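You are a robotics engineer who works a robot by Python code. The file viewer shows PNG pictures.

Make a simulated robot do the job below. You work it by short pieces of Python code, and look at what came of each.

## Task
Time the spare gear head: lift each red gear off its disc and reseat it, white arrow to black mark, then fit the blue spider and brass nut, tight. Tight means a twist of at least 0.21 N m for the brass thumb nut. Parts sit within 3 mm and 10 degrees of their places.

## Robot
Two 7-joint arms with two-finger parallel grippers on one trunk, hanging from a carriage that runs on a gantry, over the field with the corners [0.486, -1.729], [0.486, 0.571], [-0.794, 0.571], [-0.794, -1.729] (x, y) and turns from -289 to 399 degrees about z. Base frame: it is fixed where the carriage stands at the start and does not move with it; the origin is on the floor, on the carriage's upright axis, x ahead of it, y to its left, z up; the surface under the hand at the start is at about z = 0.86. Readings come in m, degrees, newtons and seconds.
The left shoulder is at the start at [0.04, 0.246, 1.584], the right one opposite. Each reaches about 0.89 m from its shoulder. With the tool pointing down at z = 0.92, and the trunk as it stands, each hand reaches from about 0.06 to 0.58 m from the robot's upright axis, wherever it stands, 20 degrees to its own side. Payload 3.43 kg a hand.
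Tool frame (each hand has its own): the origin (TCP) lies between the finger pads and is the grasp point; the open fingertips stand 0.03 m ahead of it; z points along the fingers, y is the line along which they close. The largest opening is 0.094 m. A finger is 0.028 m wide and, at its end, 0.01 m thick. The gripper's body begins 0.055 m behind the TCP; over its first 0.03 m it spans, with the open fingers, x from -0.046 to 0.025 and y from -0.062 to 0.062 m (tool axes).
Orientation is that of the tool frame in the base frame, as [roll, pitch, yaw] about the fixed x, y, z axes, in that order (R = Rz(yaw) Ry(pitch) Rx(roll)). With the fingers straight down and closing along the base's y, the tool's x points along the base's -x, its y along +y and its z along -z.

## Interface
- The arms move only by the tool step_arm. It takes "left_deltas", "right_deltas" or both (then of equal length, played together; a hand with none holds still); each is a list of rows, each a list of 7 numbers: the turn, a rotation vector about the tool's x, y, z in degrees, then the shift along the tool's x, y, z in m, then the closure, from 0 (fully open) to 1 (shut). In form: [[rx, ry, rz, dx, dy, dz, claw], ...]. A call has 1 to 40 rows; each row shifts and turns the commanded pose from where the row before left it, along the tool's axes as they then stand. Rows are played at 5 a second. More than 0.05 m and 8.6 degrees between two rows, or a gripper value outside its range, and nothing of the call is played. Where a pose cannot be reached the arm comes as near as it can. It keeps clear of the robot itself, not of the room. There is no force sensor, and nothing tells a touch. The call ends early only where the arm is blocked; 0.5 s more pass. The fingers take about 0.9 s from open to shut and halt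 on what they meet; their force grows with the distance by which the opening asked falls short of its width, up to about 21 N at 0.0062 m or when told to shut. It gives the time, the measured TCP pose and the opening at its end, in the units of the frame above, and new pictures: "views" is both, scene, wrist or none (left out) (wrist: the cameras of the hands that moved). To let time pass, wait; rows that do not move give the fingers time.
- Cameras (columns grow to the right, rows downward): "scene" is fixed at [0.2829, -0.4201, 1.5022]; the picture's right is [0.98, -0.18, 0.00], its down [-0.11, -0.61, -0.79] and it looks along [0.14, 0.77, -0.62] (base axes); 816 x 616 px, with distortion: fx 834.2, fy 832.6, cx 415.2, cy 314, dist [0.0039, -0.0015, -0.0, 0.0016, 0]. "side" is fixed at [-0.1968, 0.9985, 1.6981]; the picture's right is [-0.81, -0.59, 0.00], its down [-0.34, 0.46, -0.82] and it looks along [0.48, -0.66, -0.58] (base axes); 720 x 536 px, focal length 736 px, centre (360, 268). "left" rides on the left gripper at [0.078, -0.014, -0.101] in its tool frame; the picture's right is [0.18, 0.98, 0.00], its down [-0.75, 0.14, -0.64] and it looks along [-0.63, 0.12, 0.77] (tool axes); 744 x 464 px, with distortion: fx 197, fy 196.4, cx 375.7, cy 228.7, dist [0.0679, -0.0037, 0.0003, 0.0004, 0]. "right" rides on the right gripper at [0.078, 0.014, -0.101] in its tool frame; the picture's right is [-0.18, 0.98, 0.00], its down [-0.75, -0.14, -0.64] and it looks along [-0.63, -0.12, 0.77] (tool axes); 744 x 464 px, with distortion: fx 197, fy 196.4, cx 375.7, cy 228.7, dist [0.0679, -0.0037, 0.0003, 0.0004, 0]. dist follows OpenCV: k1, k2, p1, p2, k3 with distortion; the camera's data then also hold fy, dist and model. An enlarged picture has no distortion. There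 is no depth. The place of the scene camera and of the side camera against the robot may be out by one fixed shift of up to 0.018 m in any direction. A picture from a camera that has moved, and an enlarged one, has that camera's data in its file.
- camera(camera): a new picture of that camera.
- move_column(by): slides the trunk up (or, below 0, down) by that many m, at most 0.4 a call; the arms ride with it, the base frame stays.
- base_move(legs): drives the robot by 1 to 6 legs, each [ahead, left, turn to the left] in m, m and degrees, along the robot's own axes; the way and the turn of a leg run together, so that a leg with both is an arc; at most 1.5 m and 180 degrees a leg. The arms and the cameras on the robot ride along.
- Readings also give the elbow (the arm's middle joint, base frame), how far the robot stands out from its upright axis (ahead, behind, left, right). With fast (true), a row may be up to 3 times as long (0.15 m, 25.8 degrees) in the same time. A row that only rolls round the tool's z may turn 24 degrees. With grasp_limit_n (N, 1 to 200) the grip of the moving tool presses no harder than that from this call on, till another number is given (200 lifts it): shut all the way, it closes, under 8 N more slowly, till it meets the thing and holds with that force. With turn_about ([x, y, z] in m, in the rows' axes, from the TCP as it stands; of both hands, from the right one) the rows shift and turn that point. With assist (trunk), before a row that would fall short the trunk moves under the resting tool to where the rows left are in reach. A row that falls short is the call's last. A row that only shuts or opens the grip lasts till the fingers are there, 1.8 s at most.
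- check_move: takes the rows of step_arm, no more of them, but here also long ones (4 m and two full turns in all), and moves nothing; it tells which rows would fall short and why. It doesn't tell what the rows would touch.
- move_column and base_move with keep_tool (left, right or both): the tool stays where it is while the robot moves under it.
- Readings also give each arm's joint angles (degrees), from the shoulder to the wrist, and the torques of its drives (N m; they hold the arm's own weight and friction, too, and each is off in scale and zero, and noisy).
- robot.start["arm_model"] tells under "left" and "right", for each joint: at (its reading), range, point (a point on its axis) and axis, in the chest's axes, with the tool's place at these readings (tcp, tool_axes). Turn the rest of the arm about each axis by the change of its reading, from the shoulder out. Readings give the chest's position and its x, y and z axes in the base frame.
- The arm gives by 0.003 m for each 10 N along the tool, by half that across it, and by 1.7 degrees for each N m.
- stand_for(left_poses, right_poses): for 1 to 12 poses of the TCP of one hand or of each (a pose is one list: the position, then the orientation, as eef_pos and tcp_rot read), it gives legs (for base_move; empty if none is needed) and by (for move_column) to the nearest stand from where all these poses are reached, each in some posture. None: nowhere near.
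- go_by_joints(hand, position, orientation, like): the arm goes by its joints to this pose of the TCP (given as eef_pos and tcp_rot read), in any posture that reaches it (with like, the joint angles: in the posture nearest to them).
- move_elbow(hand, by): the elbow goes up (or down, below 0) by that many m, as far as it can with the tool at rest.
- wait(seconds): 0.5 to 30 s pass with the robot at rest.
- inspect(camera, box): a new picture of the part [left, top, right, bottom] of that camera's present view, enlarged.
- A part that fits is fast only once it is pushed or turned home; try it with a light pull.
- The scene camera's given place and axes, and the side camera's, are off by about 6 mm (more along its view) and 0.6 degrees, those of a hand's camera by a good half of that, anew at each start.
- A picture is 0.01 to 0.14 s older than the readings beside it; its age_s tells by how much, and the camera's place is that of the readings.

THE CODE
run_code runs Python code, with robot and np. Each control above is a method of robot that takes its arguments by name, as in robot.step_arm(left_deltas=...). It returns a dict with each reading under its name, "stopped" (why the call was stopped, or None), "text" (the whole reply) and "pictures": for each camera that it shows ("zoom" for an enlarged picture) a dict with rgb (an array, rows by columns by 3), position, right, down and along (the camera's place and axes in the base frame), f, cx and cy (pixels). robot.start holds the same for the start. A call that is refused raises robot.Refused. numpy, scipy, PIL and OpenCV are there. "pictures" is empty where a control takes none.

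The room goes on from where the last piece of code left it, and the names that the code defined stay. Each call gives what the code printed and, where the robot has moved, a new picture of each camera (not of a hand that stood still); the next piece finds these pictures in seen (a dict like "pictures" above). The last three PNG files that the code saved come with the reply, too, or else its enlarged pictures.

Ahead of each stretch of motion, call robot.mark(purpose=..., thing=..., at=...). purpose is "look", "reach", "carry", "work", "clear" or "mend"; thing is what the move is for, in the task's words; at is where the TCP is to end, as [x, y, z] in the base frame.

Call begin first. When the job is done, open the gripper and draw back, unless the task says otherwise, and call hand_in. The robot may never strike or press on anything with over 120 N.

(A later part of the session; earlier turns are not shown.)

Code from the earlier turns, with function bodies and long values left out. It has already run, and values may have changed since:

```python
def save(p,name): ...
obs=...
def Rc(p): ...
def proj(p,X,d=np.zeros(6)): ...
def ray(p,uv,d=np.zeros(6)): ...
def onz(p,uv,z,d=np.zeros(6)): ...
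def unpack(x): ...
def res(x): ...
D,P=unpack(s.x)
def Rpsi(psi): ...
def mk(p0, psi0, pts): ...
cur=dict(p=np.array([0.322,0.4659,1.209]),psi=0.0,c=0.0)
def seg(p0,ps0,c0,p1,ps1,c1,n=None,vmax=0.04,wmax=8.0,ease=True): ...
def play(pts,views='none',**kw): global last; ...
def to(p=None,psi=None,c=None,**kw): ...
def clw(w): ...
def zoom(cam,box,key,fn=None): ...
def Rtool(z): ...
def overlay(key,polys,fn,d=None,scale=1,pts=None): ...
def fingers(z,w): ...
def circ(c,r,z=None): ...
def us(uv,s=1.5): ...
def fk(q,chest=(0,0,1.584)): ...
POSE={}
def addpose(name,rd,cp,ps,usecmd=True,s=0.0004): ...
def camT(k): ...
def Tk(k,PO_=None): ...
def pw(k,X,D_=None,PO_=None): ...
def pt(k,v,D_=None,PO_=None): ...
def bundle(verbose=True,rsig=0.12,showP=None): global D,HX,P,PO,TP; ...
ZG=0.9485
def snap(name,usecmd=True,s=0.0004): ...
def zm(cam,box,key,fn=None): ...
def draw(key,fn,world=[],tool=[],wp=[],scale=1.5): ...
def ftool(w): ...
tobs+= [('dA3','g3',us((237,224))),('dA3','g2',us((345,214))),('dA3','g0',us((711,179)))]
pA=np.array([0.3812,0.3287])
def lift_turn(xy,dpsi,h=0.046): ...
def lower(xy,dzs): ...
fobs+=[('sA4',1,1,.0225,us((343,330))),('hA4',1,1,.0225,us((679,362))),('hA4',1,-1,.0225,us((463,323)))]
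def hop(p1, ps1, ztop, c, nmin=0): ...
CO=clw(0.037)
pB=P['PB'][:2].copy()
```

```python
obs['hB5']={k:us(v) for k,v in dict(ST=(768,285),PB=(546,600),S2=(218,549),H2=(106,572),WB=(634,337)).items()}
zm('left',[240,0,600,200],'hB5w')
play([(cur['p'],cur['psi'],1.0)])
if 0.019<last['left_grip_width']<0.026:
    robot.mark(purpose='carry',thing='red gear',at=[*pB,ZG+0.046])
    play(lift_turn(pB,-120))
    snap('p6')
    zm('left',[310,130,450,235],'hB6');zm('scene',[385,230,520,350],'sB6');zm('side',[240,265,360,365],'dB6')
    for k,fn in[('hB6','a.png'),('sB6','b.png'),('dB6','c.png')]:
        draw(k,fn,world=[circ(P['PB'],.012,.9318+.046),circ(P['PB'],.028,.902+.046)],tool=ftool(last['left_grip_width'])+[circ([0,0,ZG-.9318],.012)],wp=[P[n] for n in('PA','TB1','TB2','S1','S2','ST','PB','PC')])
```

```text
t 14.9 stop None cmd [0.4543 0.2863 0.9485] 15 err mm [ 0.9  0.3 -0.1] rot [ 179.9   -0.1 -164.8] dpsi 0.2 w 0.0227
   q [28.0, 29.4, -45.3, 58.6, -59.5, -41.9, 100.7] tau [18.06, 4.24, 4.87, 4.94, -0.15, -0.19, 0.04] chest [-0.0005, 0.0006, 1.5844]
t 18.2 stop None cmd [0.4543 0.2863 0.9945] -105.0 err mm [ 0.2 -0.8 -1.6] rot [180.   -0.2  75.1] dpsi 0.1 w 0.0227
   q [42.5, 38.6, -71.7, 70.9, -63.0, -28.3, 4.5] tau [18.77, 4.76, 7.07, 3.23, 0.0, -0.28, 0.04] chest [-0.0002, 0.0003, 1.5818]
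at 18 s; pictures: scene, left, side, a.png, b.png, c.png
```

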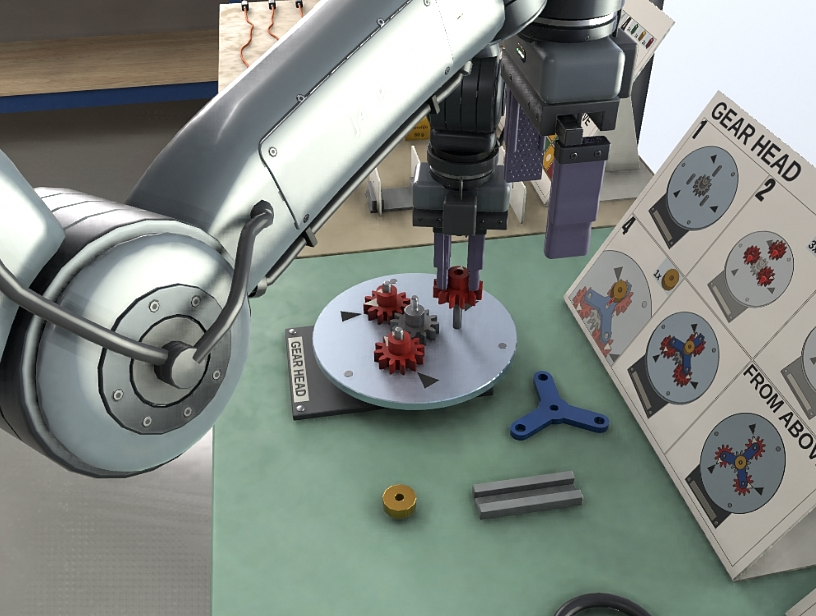

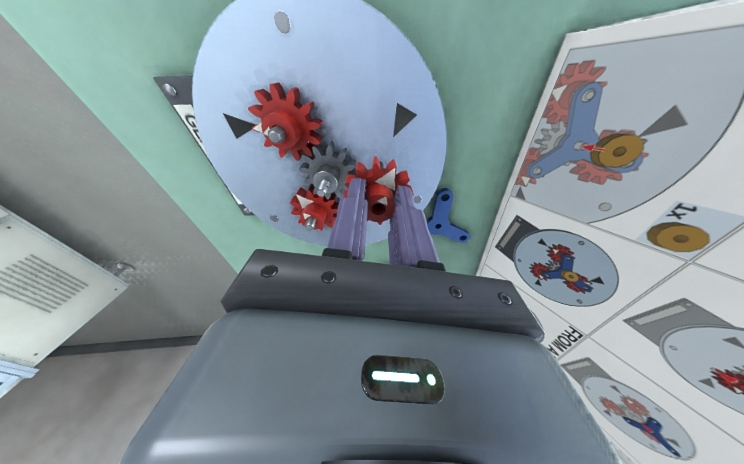

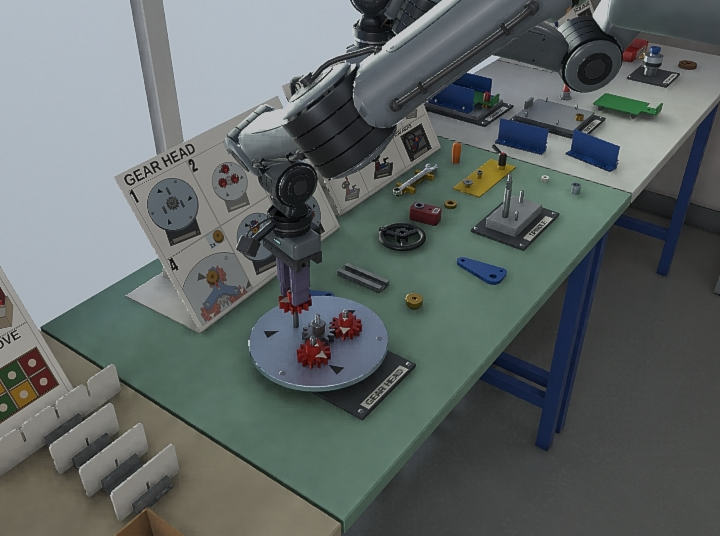

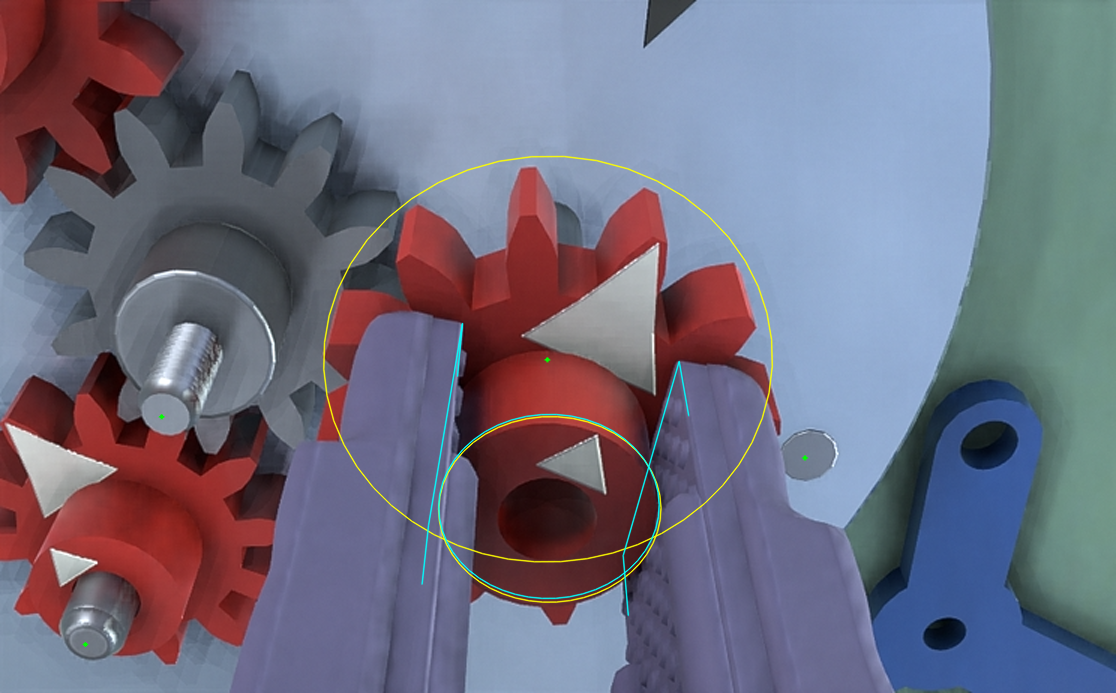

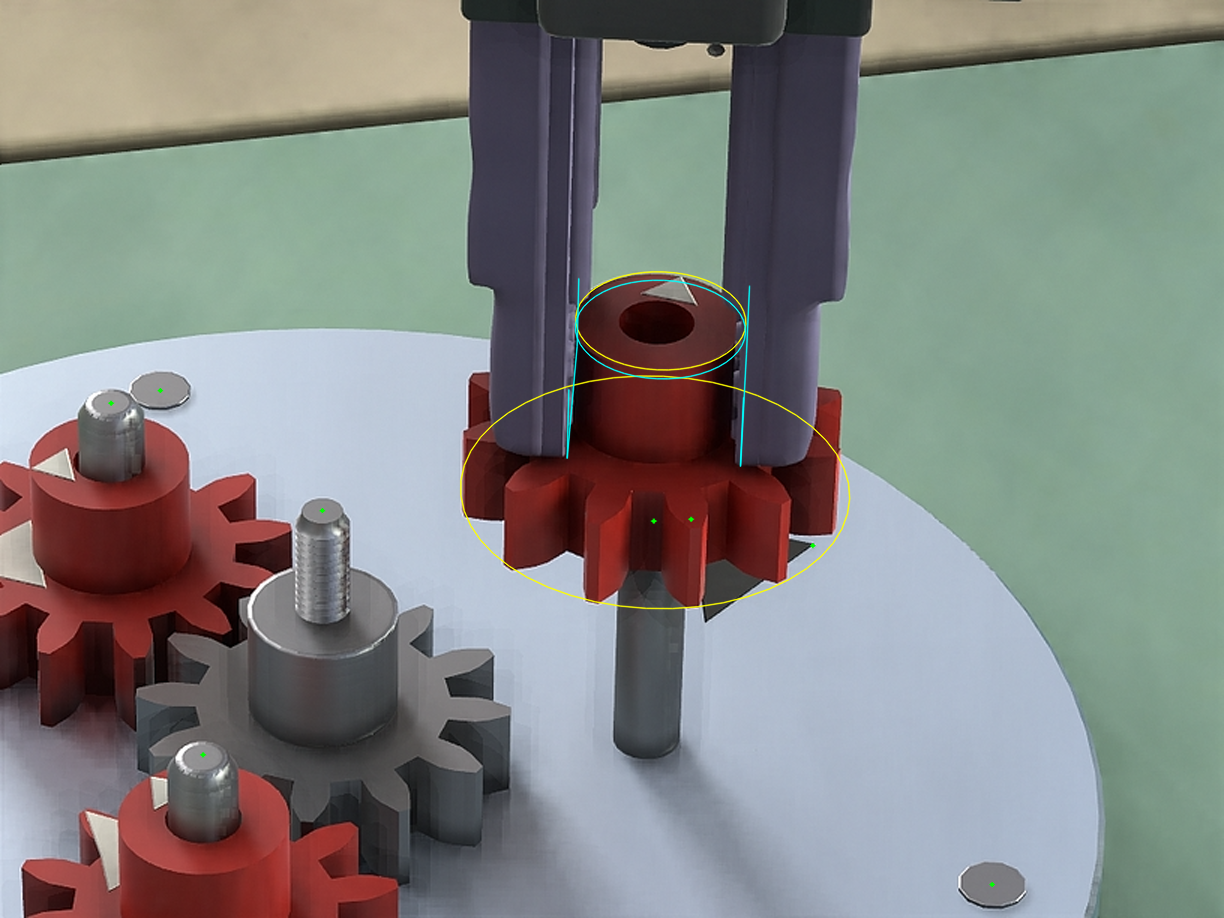

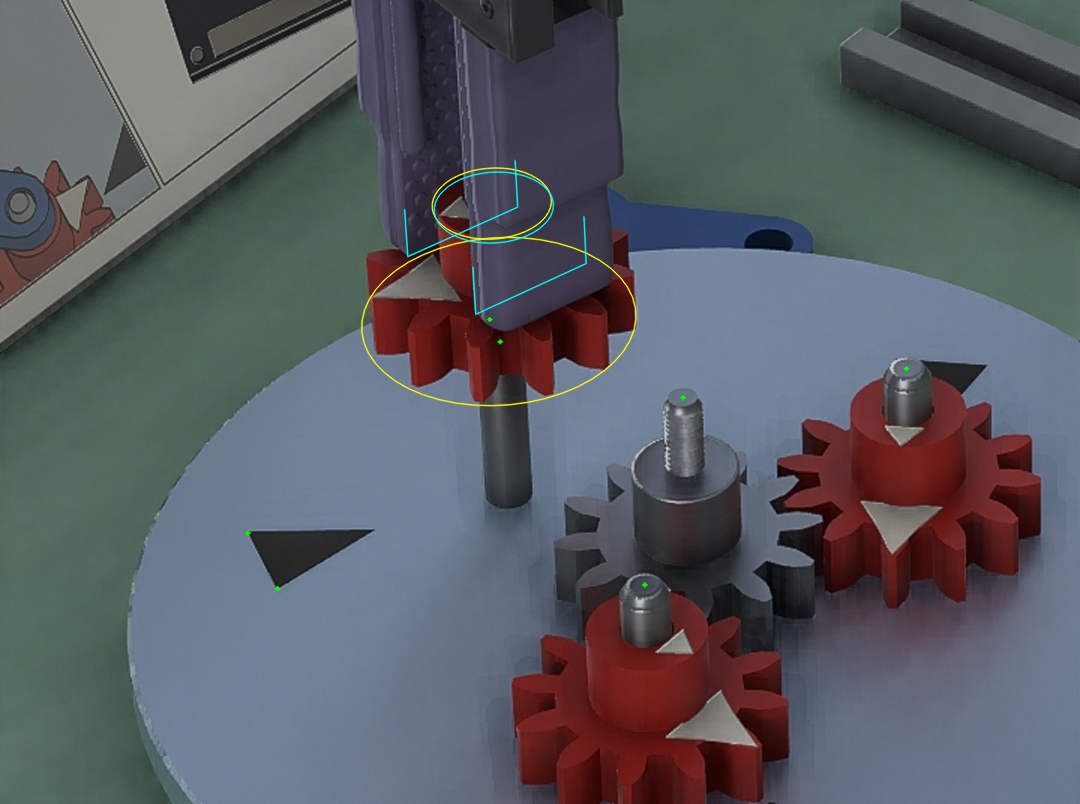

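```python
obs['hB6']={k:us(v) for k,v in dict(ST=(166,412),PC=(90,642),S2=(809,454),H2=(989,444),H0=(944,634),TB=(644,47),WC=(5,423)).items()}
obs['d1']['TB']=(153,235); P['TB']=np.array([.469,.312,.902])
zm('left',[200,0,480,150],'hB6w')
xy=pB+[0.0005,0.0004]
robot.mark(purpose='carry',thing='red gear',at=[*xy,ZG])
play(lower(xy,[0.044,0.041,0.037,0.030,0.021]))
if abs(last['left_eef_pos'][2]-cur['p'][2])<0.0025:
    play(lower(xy,[0.016,0.0125,0.009,0.004,0.0,-0.0005]))
snap('p7')
zm('left',[300,115,460,235],'hB7');zm('scene',[350,250,510,375],'sB7')
for k,fn in[('hB7','a.png'),('sB7','b.png')]:
    draw(k,fn,world=[circ(P['PB'],.012,.9318)],tool=ftool(last['left_grip_width']),wp=[P[n] for n in('PA','TA','TB1','TB2','S1','S2','ST','PB','PC','WC')])
draw('hB6w','c.png',wp=[P[n] for n in('PA','TA','TA1','TA2','TB1','TB2','S1')])
```

```text
t 19.6 stop None cmd [0.4548 0.2867 0.9695] -105.0 err mm [ 0.2  0.2 -1.1] rot [180.   -0.2  75.1] dpsi 0.1 w 0.0227
   q [41.6, 36.3, -72.8, 65.4, -59.2, -27.2, 0.8] tau [18.54, 4.49, 6.32, 3.3, -0.08, -0.31, 0.03] chest [-0.0002, 0.0002, 1.5818]
t 20.9 stop None cmd [0.4548 0.2867 0.948 ] -105.0 err mm [-0.9 -0.  -0.8] rot [180.   -0.2  75.1] dpsi 0.1 w 0.0227
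   q [40.9, 34.0, -73.8, 60.7, -56.0, -26.1, -2.1] tau [18.63, 4.29, 5.67, 2.6, -0.1, -0.13, 0.02] chest [-0.0002, 0.0003, 1.5819]
at 21 s; pictures: scene, left, side, a.png, b.png, c.png
```

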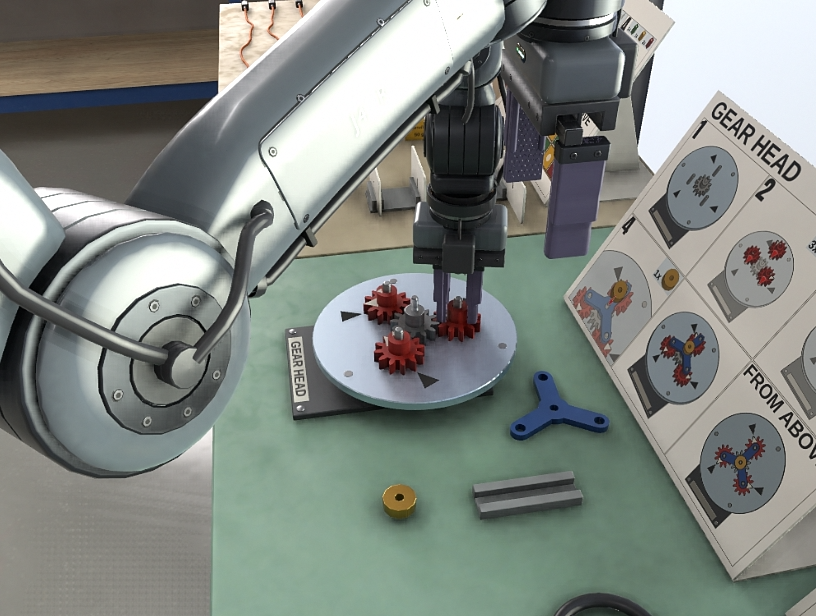

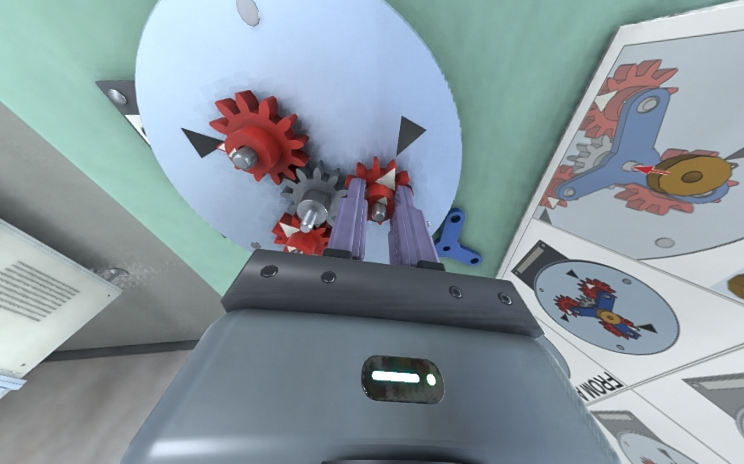

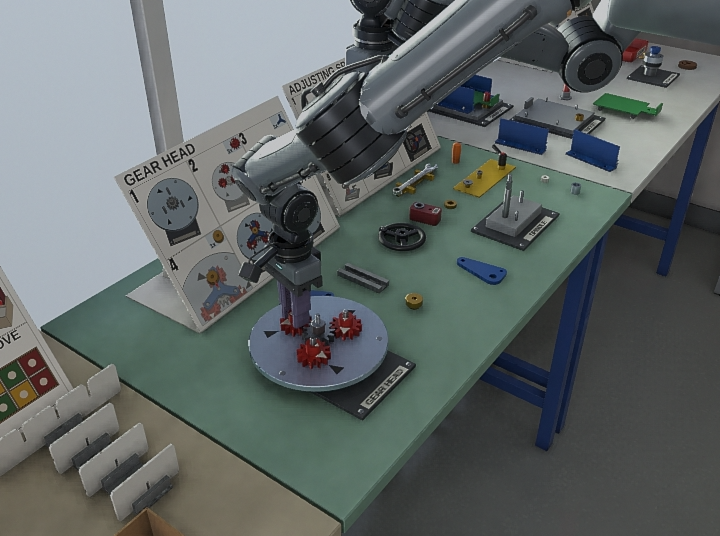

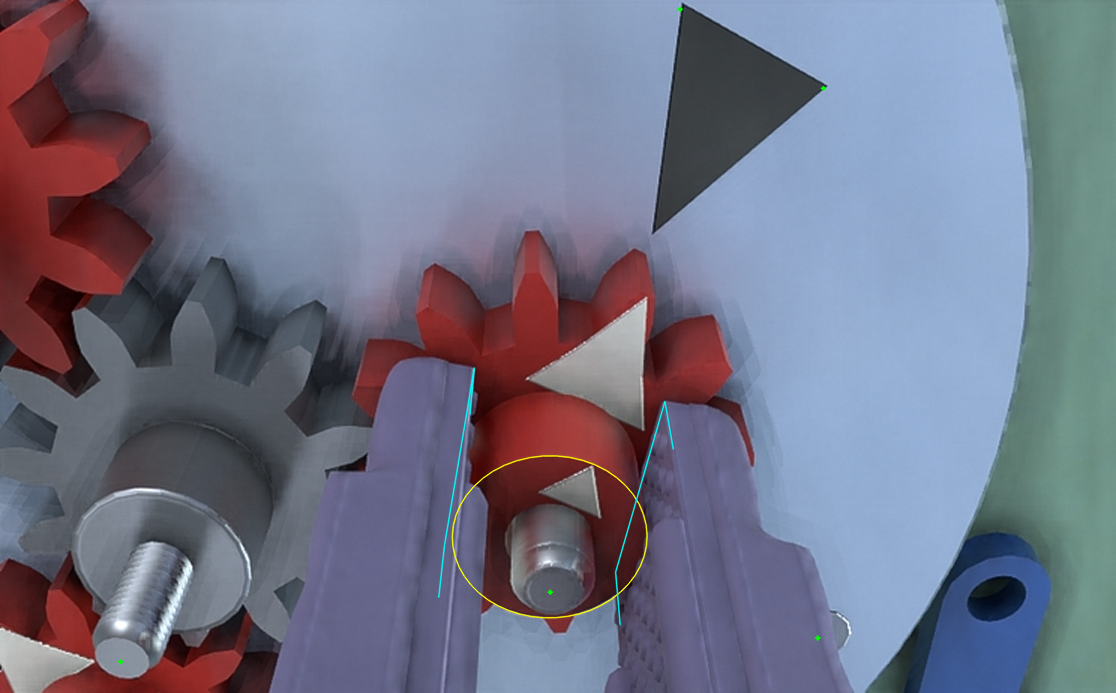

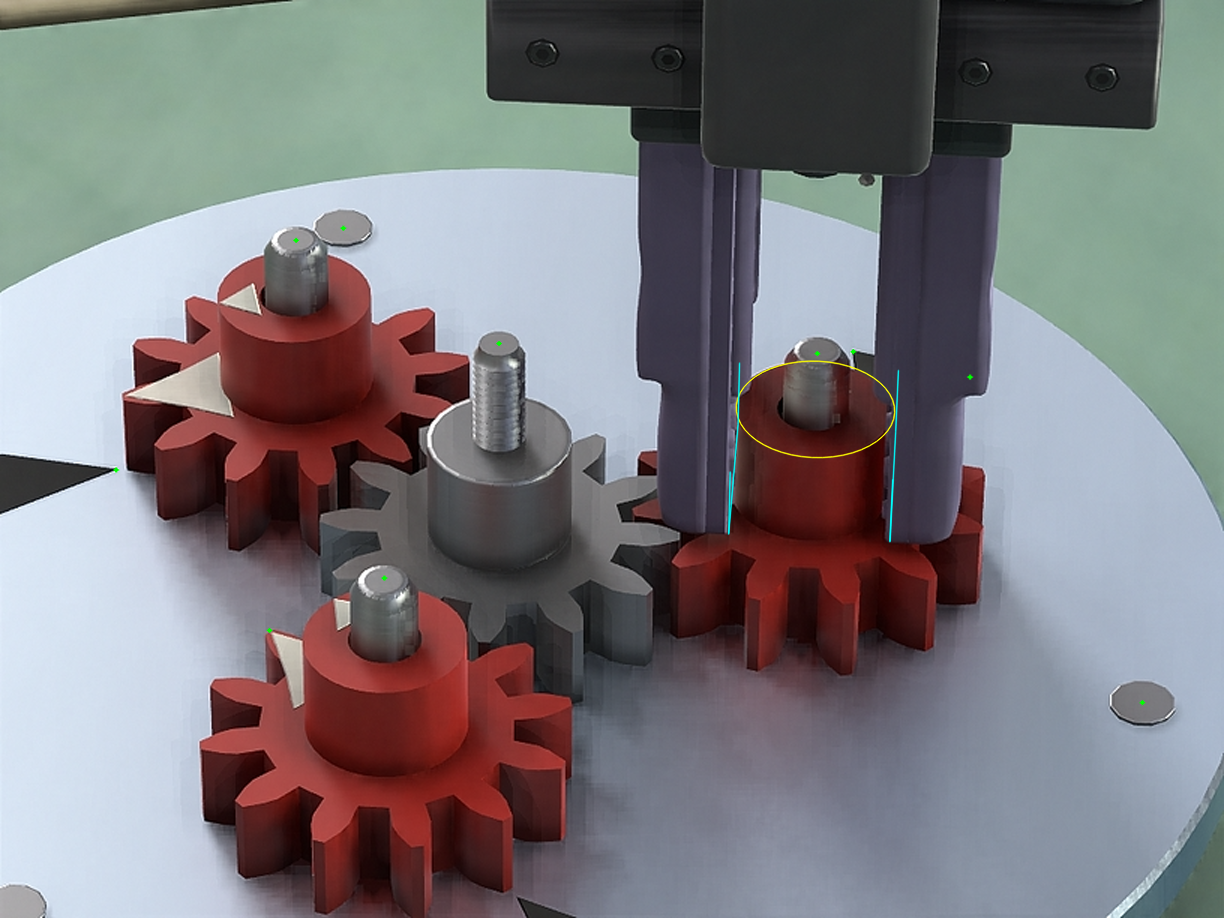

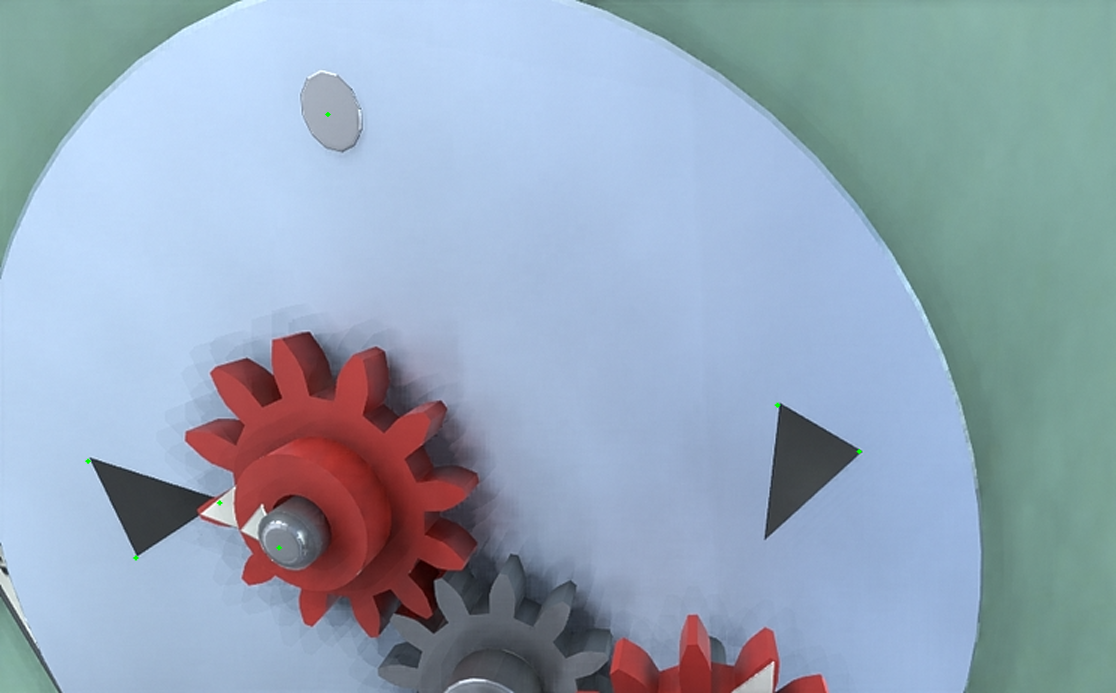

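```python
obs['hB6w']={k:us(v) for k,v in dict(S1=(331,111),TA1=(90,458),TA2=(137,556),PA=(283,543),TB2=(780,403),TB1=(861,451),TB=(765,540)).items()}
obs['hB7']={k:us(v) for k,v in dict(TB2=(682,3),TB1=(827,86),TB=(653,234),ST=(123,658),PB=(552,590),H2=(996,598)).items()}
tobs+=[('sB7','g0',us((542,52))),('sB7','g1',us((668,59))),('sB7','g2',us((976,72))),('sB7','g3',us((1102,77)))]
bundle(showP=['PA','PB','PC','ST','H0','H1','H2','H3','N'])
robot.mark(purpose='clear',thing='red gear',at=[*pB,0.99])
play([(cur['p'],cur['psi'],CO)])
pC=P['PC'][:2].copy()
robot.mark(purpose='reach',thing='red gear',at=[*pC,ZG])
play(hop([*pC,ZG],-135,0.996,CO))
snap('p8')
zm('left',[310,130,450,235],'hC8');zm('scene',[335,270,500,395],'sC8');zm('side',[265,275,385,375],'dC8')
for k,fn in[('hC8','a.png'),('sC8','b.png'),('dC8','c.png')]:
    draw(k,fn,world=[circ(P['PC'],.012,.9318)],tool=ftool(last['left_grip_width'])+[circ([0,0,ZG-.9318],.012)],wp=[P[n] for n in('PA','TA','TC','TC1','TC2','S3','ST','PB','PC','WC','TB1','TB2')])
```

```text
s1 {'PA': [-0.7, 2.6]}
l2 {'PC': [-2.5, 1.1]}
r1 {'PC': [2.6, -0.3], 'PA': [0.9, 3.1], 'S2': [0.2, 2.3]}
dn {'N': [-2.0, 0.4]}
hB7 {'ST': [-2.2, 0.7]}
f dA2 1 1 [2.7 0.6]
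f dA2 1 -1 [3.3 1.5]
t hS g0 [43.1  2.2]
t hS g1 [ 5.4 -0.7]
t hS g2 [-70.2  -9.1]
t hS g3 [-97.4 -11.8]
t dA2 g3 [-3.   0.1]
t dA2 g2 [-2.6 -0.3]
t dA2 g0 [-0.2  1.9]
t dA3 g3 [-2.4 -2.5]
t dA3 g2 [-2.6 -2.8]
scene [ 3.2682  7.0264 -4.9499] [0.2103 0.6702 0.0803]
side [-0.0447 -2.0933  3.2221] [ 0.0976 -0.1365  0.5192]
left [-1.7734  0.0324 -3.6572] [ 0.0328 -0.0323  0.4112]
right [ 4.7571  0.4122 -3.4253] [-0.1601  0.0954  0.1977]
p0 [-0.0217 -0.1058  0.1044] [ 0.0278  0.0414 -0.0516]
p1 [ 0.1759 -0.0773  0.322 ] [-0.0478 -0.1178 -0.0182]
p2 [ 0.2982  0.0627 -0.292 ] [-0.0525 -0.2239  0.0401]
p3 [ 0.2623 -0.1288 -0.0687] [-0.0082  0.0583  0.0271]
p4 [-0.0144  0.1642  0.3011] [ 0.0319  0.047  -0.0331]
p5 [-0.2123  0.2377 -0.2932] [-0.0071  0.0648 -0.0084]
p6 [-0.3486  0.1397  0.3817] [-0.036  -0.0138  0.0211]
p7 [-0.1395 -0.3543 -0.707 ] [ 0.04   -0.1081  0.0038]
[0.0136 0.0008 0.0001] 314.07208563971705
PA [0.3816 0.3285 0.9426]
PB [0.4547 0.2867 0.9422]
PC [0.382  0.2445 0.943 ]
ST [0.4061 0.2866 0.9504]
H0 [0.5369 0.1741 0.8676]
H1 [0.4936 0.1518 0.8678]
H2 [0.5394 0.2229 0.8673]
H3 [0.5781 0.1477 0.8674]
N [0.3542 0.0754 0.8782]
t 21.6 stop None cmd [0.4548 0.2867 0.948 ] -105.0 err mm [-1.  -0.1 -0.9] rot [180.   -0.2  75.1] dpsi 0.1 w 0.0373
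   q [40.9, 34.0, -73.8, 60.7, -56.0, -26.1, -2.1] tau [19.33, 4.22, 6.05, 2.92, -0.18, -0.22, 0.04] chest [-0.0002, 0.0003, 1.5818]
t 24.3 stop None cmd [0.382  0.2445 0.9485] -135 err mm [ 2.2  0.2 -1.8] rot [-180.    -0.1   45.1] dpsi 0.1 w 0.0373
   q [39.3, 38.7, -82.6, 78.1, -53.3, -30.6, -18.6] tau [16.38, 4.09, 6.28, 3.58, -0.07, -0.19, 0.06] chest [-0.0005, 0.0006, 1.5821]
at 24 s; pictures: scene, left, side, a.png, b.png, c.png
```

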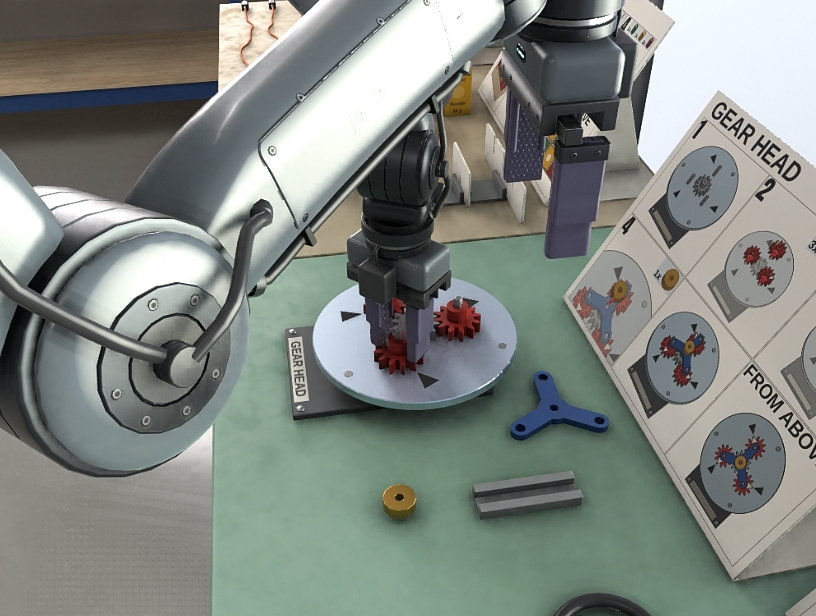

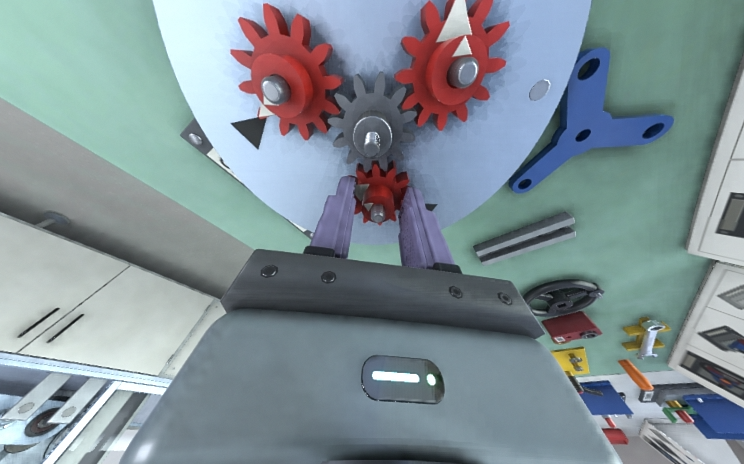

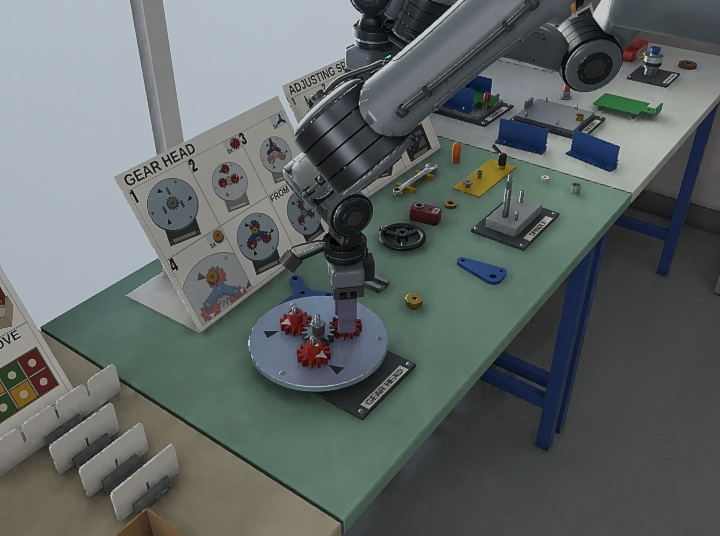

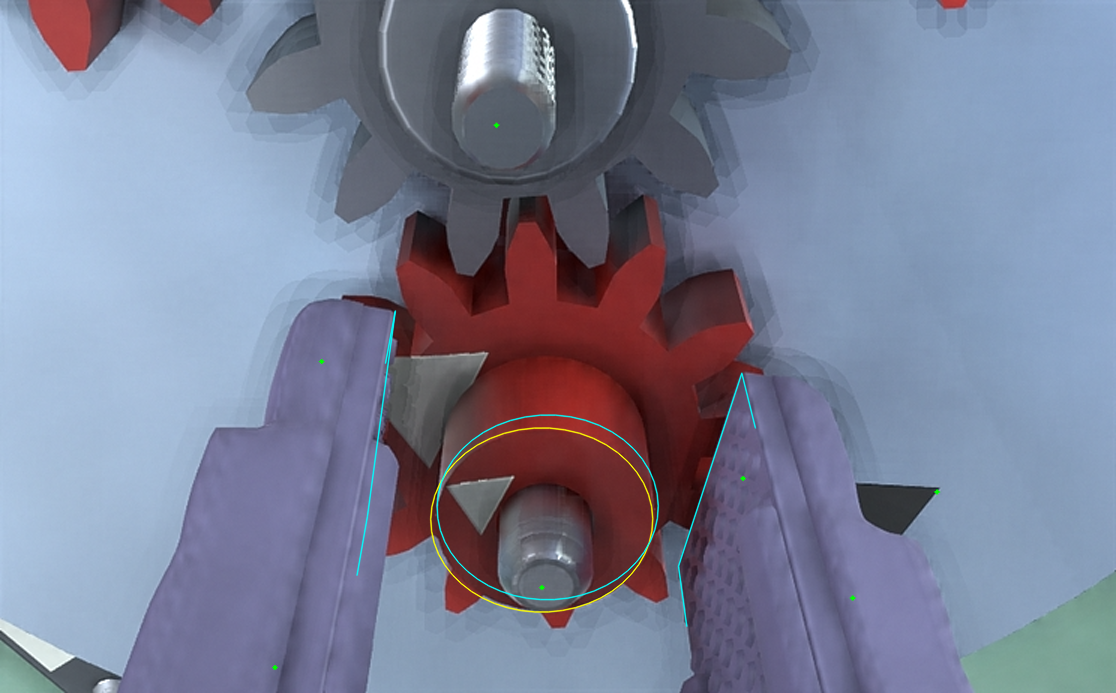

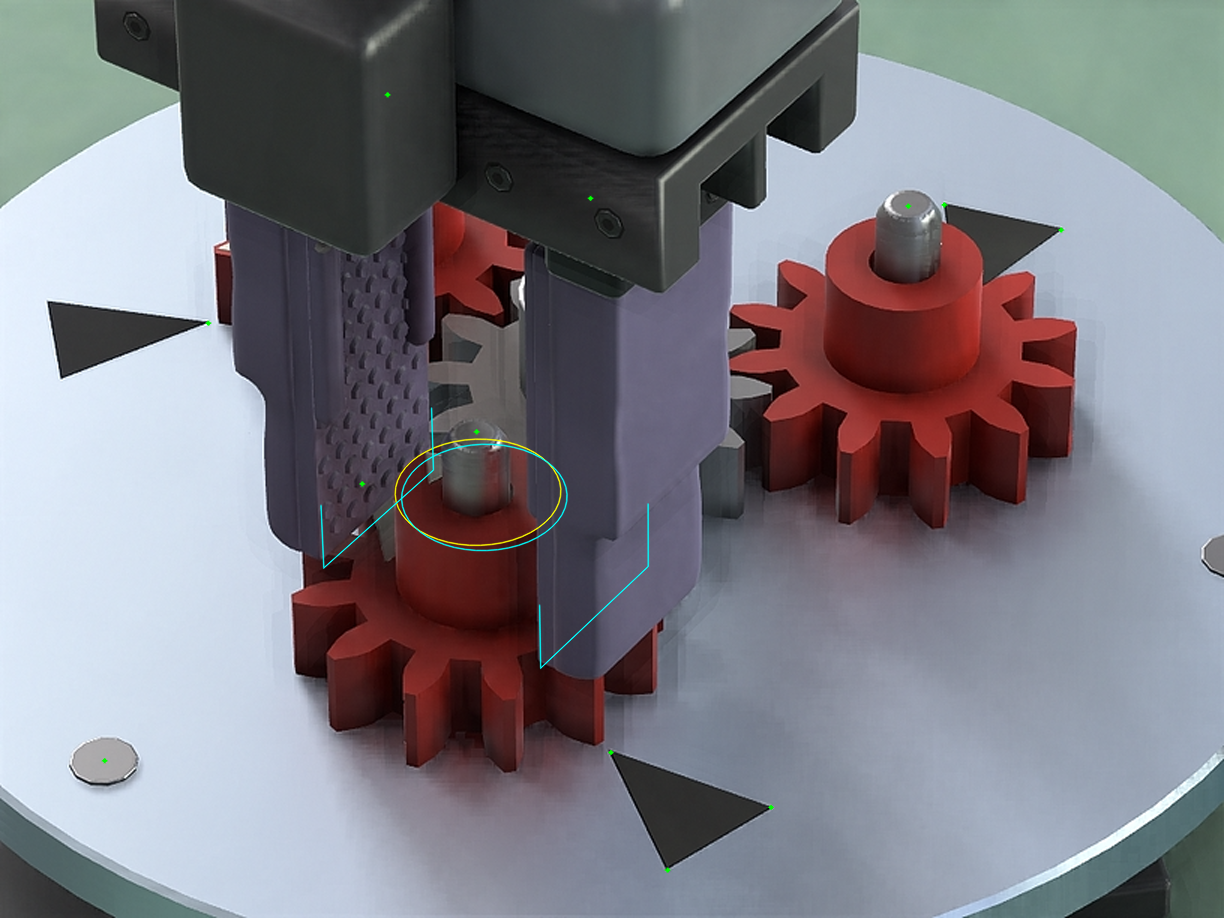

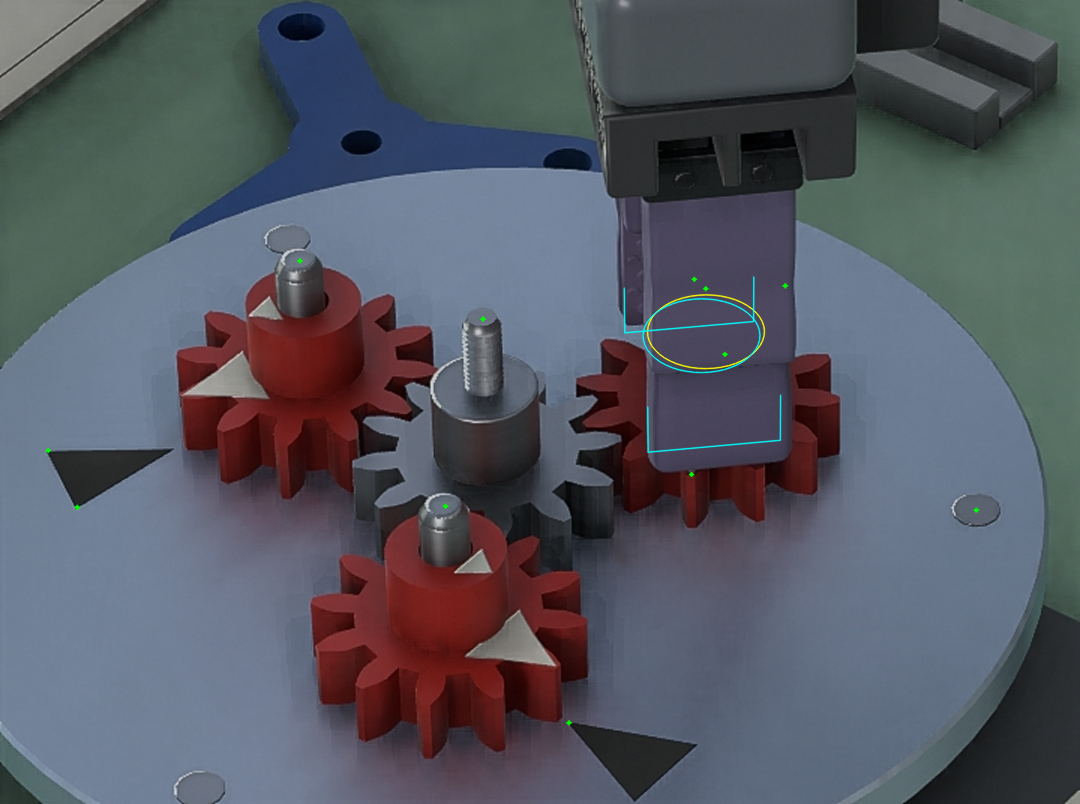

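```python
tobs=[t for t in tobs if t[0]!='sB7']
obs['hC8']={k:us(v) for k,v in dict(ST=(503,127),PC=(546,583),TC2=(939,488)).items()}
obs['dC8']={k:us(v) for k,v in dict(H3=(301,27),H0=(361,143)).items()}
POSE['p8']=(POSE['p8'][0],POSE['p8'][1],0.0007)
zm('left',[490,30,690,210],'hSp8','a.png'); zm('left',[220,20,560,160],'hW8','b.png')
bundle(showP=['PA','PB','PC','ST','H0','H1','H2','H3','N'])
p,R=Tk('hC8'); e=(np.r_[P['PC'][:2],.925]-p)@R; print('gear in tool',e)
play([(cur['p'],cur['psi'],1.0)])
if 0.019<last['left_grip_width']<0.026:
    xy=P['PC'][:2]-(Rpsi(45)@np.array([e[0],0,0]))[:2]; print(xy)
    robot.mark(purpose='carry',thing='red gear',at=[*xy,ZG+0.046])
    pts=lift_turn(pC,180)
    play(pts)
    snap('p9')
    zm('left',[310,130,450,235],'hC9');zm('scene',[335,265,470,385],'sC9');zm('side',[285,260,405,360],'dC9')
    for k,fn in[('hC9','a.png'),('sC9','b.png'),('dC9','c.png')]:
        draw(k,fn,world=[circ(P['PC'],.012,.9318+.046),circ(P['PC'],.0275,.902+.046)],tool=ftool(last['left_grip_width'])+[circ([0,0,ZG-.9318],.012)],wp=[P[n] for n in('PA','TC','TC1','TC2','S1','S2','S3','ST','PB','PC')])
```

```text
l2 {'PC': [-2.4, 0.8], 'PB': [-2.1, 0.6]}
r1 {'PC': [2.5, -0.4], 'PA': [1.0, 3.5], 'S2': [0.2, 2.2]}
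scene [ 0.5752 11.0459 -4.6627] [-0.0313  0.5049  0.1163]
side [4.759  2.5779 4.0609] [-0.104   0.0561  0.1906]
left [-1.8872 -0.0139 -4.125 ] [ 0.116  -0.0092  0.2705]
right [ 3.6    -0.0516 -3.8976] [-0.114   0.0619  0.0563]
p0 [-0.0661 -0.1227  0.0885] [ 0.0158  0.0258 -0.0468]
p1 [ 0.3028 -0.024   0.065 ] [-0.0097 -0.093  -0.0023]
p2 [ 0.5074  0.1865 -0.1733] [-0.0326  0.011  -0.0022]
p3 [ 0.1461 -0.1376 -0.1811] [-0.013  -0.0123  0.0439]
p4 [-0.047   0.2396  0.092 ] [ 0.0194  0.0225 -0.0187]
p5 [-0.2598  0.1267 -0.3384] [-0.0114  0.0396  0.0051]
p6 [-0.2908 -0.0946  0.2502] [ 0.0217 -0.0115  0.0302]
p7 [ 0.0094 -0.2053  0.0196] [-0.0375 -0.0003 -0.004 ]
p8 [-0.4251  0.1241  0.3454] [-0.0213  0.0262  0.0156]
[0.0135 0.0009 0.0001] 48.31485443172396
PA [0.3816 0.3285 0.9427]
PB [0.4546 0.2864 0.9425]
PC [0.3818 0.2443 0.9428]
ST [0.406  0.2864 0.9506]
H0 [0.5367 0.1738 0.8677]
H1 [0.4933 0.1516 0.8678]
H2 [0.5393 0.2226 0.8677]
H3 [0.5778 0.1473 0.8676]
N [0.3539 0.0752 0.8778]
gear in tool [-0.0009 -0.0001  0.0225]
t 25.3 stop None cmd [0.382  0.2445 0.9485] -135 err mm [ 2.2  0.2 -1.6] rot [-180.    -0.1   45.1] dpsi 0.1 w 0.0222
   q [39.3, 38.8, -82.6, 78.2, -53.2, -30.6, -18.6] tau [16.64, 3.51, 5.88, 3.38, -0.09, -0.24, 0.03] chest [-0.0005, 0.0006, 1.5821]
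[0.3812 0.2437]
t 29.2 stop None cmd [0.382  0.2445 0.9945] 45.0 err mm [0.5 1.1 0.8] rot [ 179.9    0.  -135.2] dpsi -0.2 w 0.0222
   q [17.2, 33.9, -39.7, 84.4, -72.6, -51.0, 150.0] tau [14.85, 4.53, 5.06, 6.15, -0.03, -0.13, -0.02] chest [-0.0005, 0.0006, 1.5817]
at 29 s; pictures: scene, left, side, a.png, b.png, c.png
```

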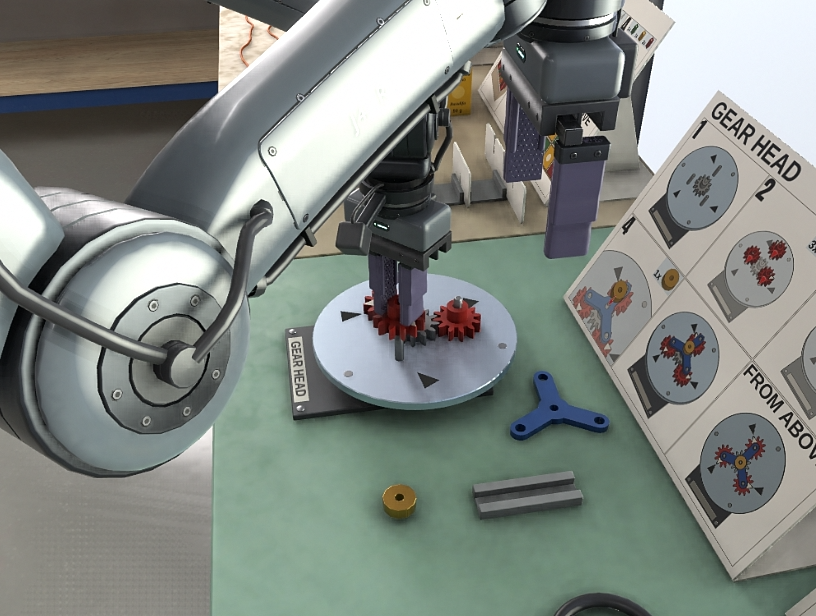

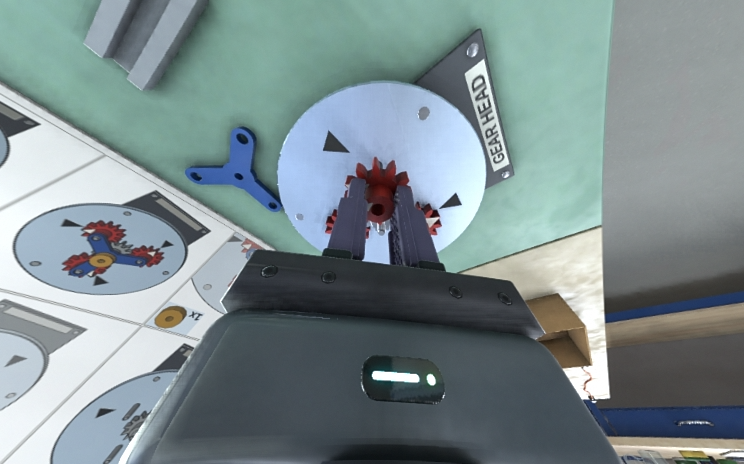

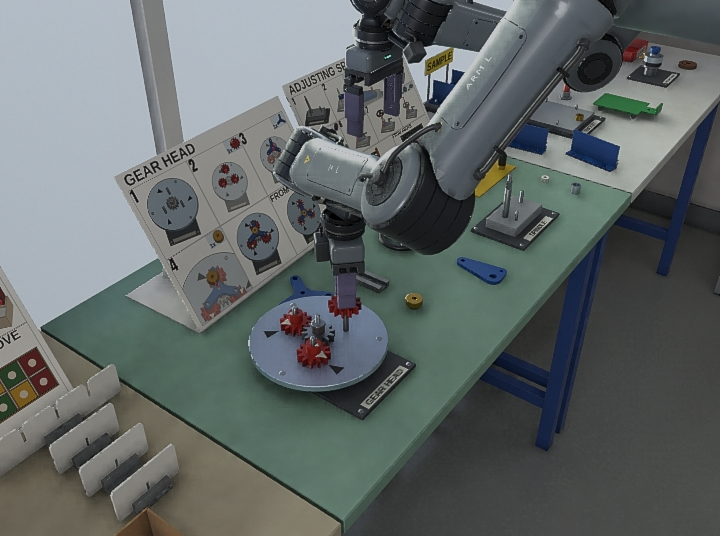

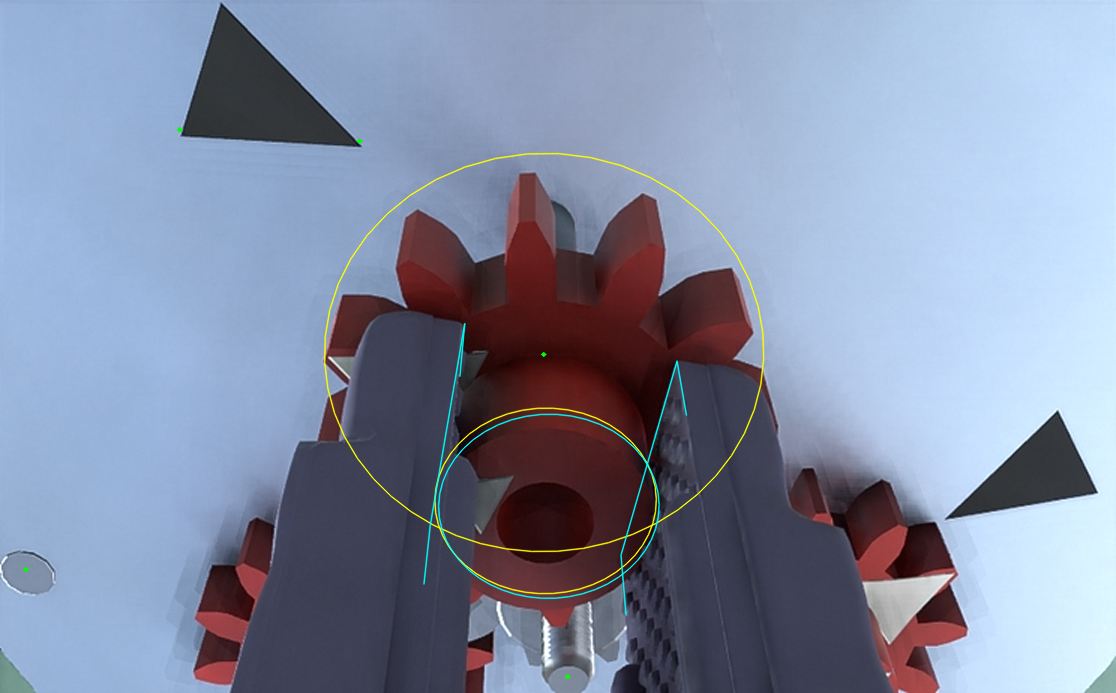

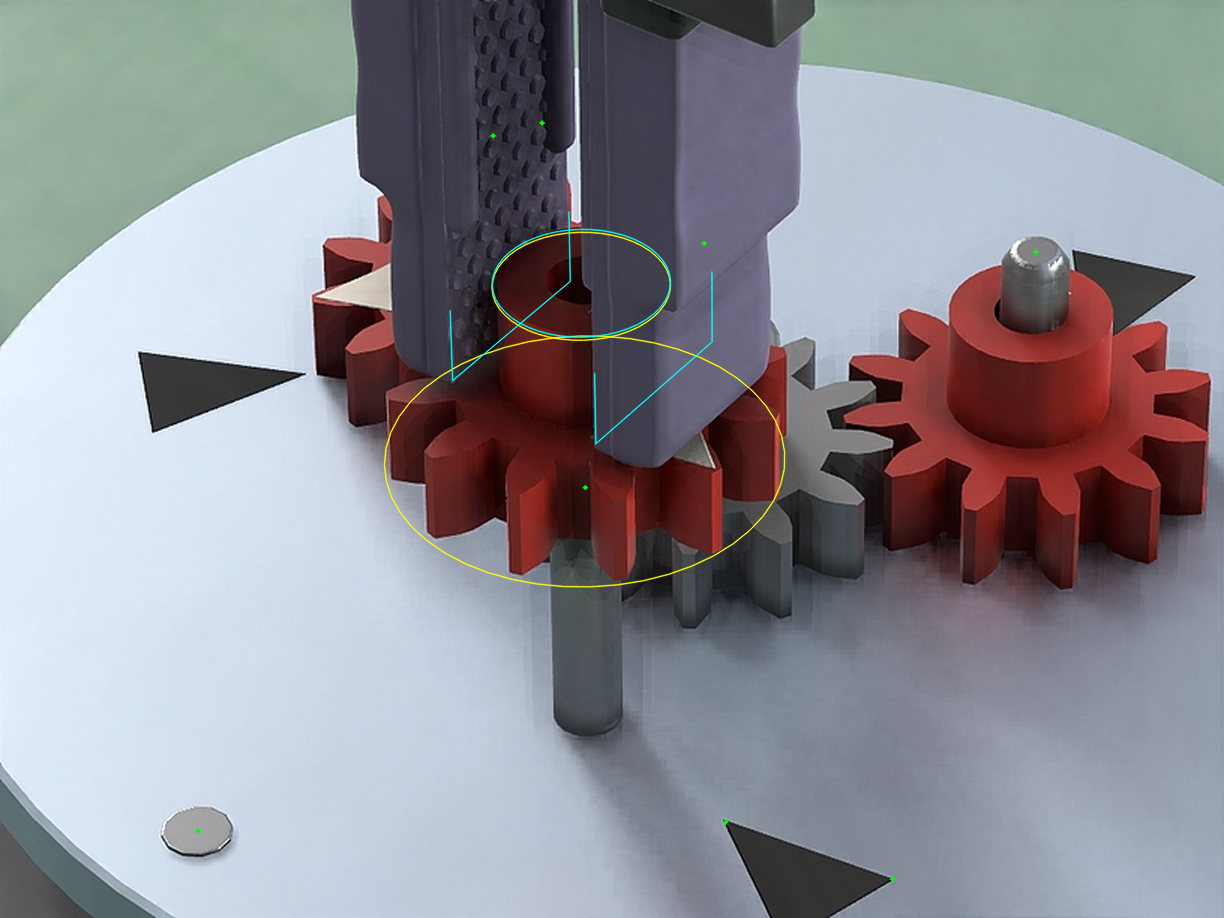

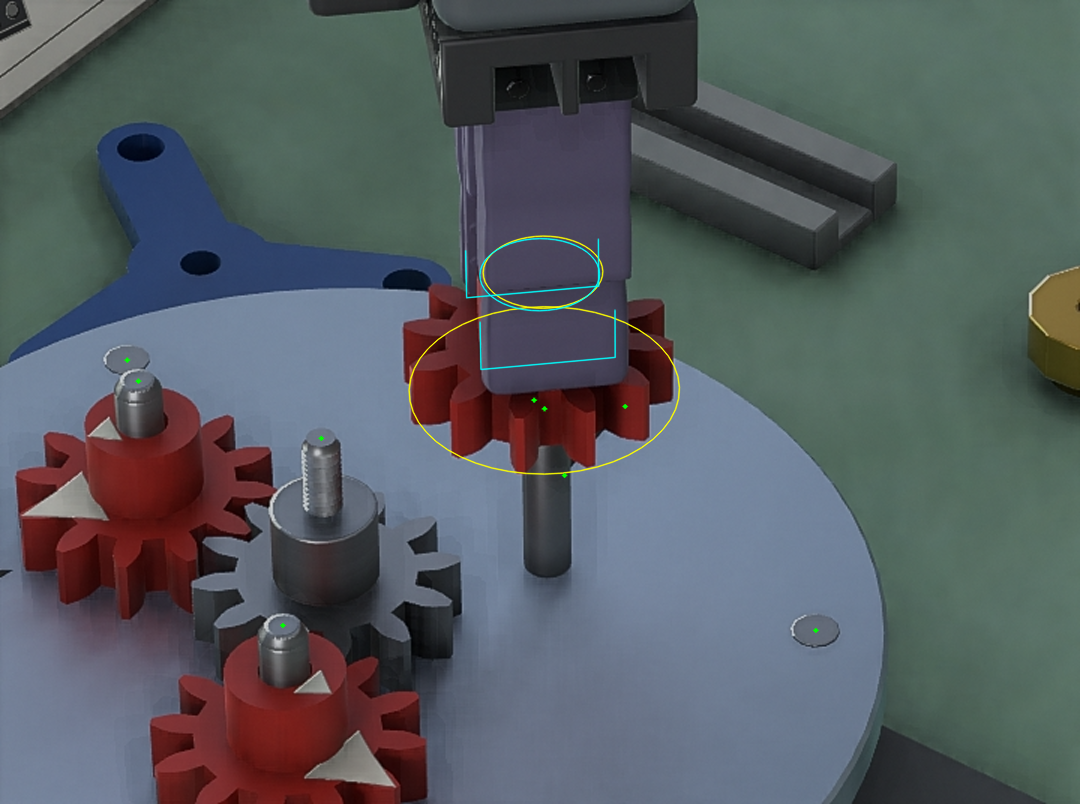

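```python
obs['hC9']={k:us(v) for k,v in dict(TC=(362,147),TC1=(221,3),TC2=(181,135),S2=(27,572),TA=(946,519),TA1=(1097,492),TA2=(1058,411)).items()}
zm('left',[170,110,310,225],'hSp9')
xy=np.array([0.3811,0.2435])
robot.mark(purpose='carry',thing='red gear',at=[*xy,ZG])
play(lower(xy,[0.045,0.042,0.038,0.031,0.021]))
if abs(last['left_eef_pos'][2]-cur['p'][2])<0.0025:
    play(lower(xy,[0.016,0.0125,0.009,0.004,0.0,-0.0007]))
snap('p10')
zm('left',[300,115,460,235],'hC10');zm('scene',[335,270,500,395],'sC10')
for k,fn in[('hC10','a.png'),('sC10','b.png')]:
    draw(k,fn,world=[circ(P['PC'],.012,.9318)],tool=ftool(last['left_grip_width']),wp=[P[n] for n in('PA','TA','TC','TC1','TC2','S3','S2','ST','PB','PC')])
draw('hSp8','c.png',wp=[P[n] for n in('H0','H1','H2','H3','S2')])
```

```text
t 30.7 stop None cmd [0.3811 0.2435 0.9695] 45.0 err mm [0.3 0.3 0.1] rot [-179.9    0.  -135.1] dpsi -0.1 w 0.0222
   q [16.8, 33.0, -41.6, 80.4, -65.9, -50.3, 144.2] tau [13.86, 4.77, 5.52, 5.66, -0.15, -0.24, 0.06] chest [-0.0005, 0.0006, 1.5817]
t 32.0 stop None cmd [0.3811 0.2435 0.9478] 45.0 err mm [0.5 0.1 0. ] rot [-179.9    0.  -135.1] dpsi -0.1 w 0.0222
   q [16.8, 32.0, -43.3, 76.6, -60.6, -49.2, 139.6] tau [14.32, 4.06, 4.84, 6.01, -0.07, -0.24, 0.08] chest [-0.0005, 0.0006, 1.5817]
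at 32 s; pictures: scene, left, side, a.png, b.png, c.png
```

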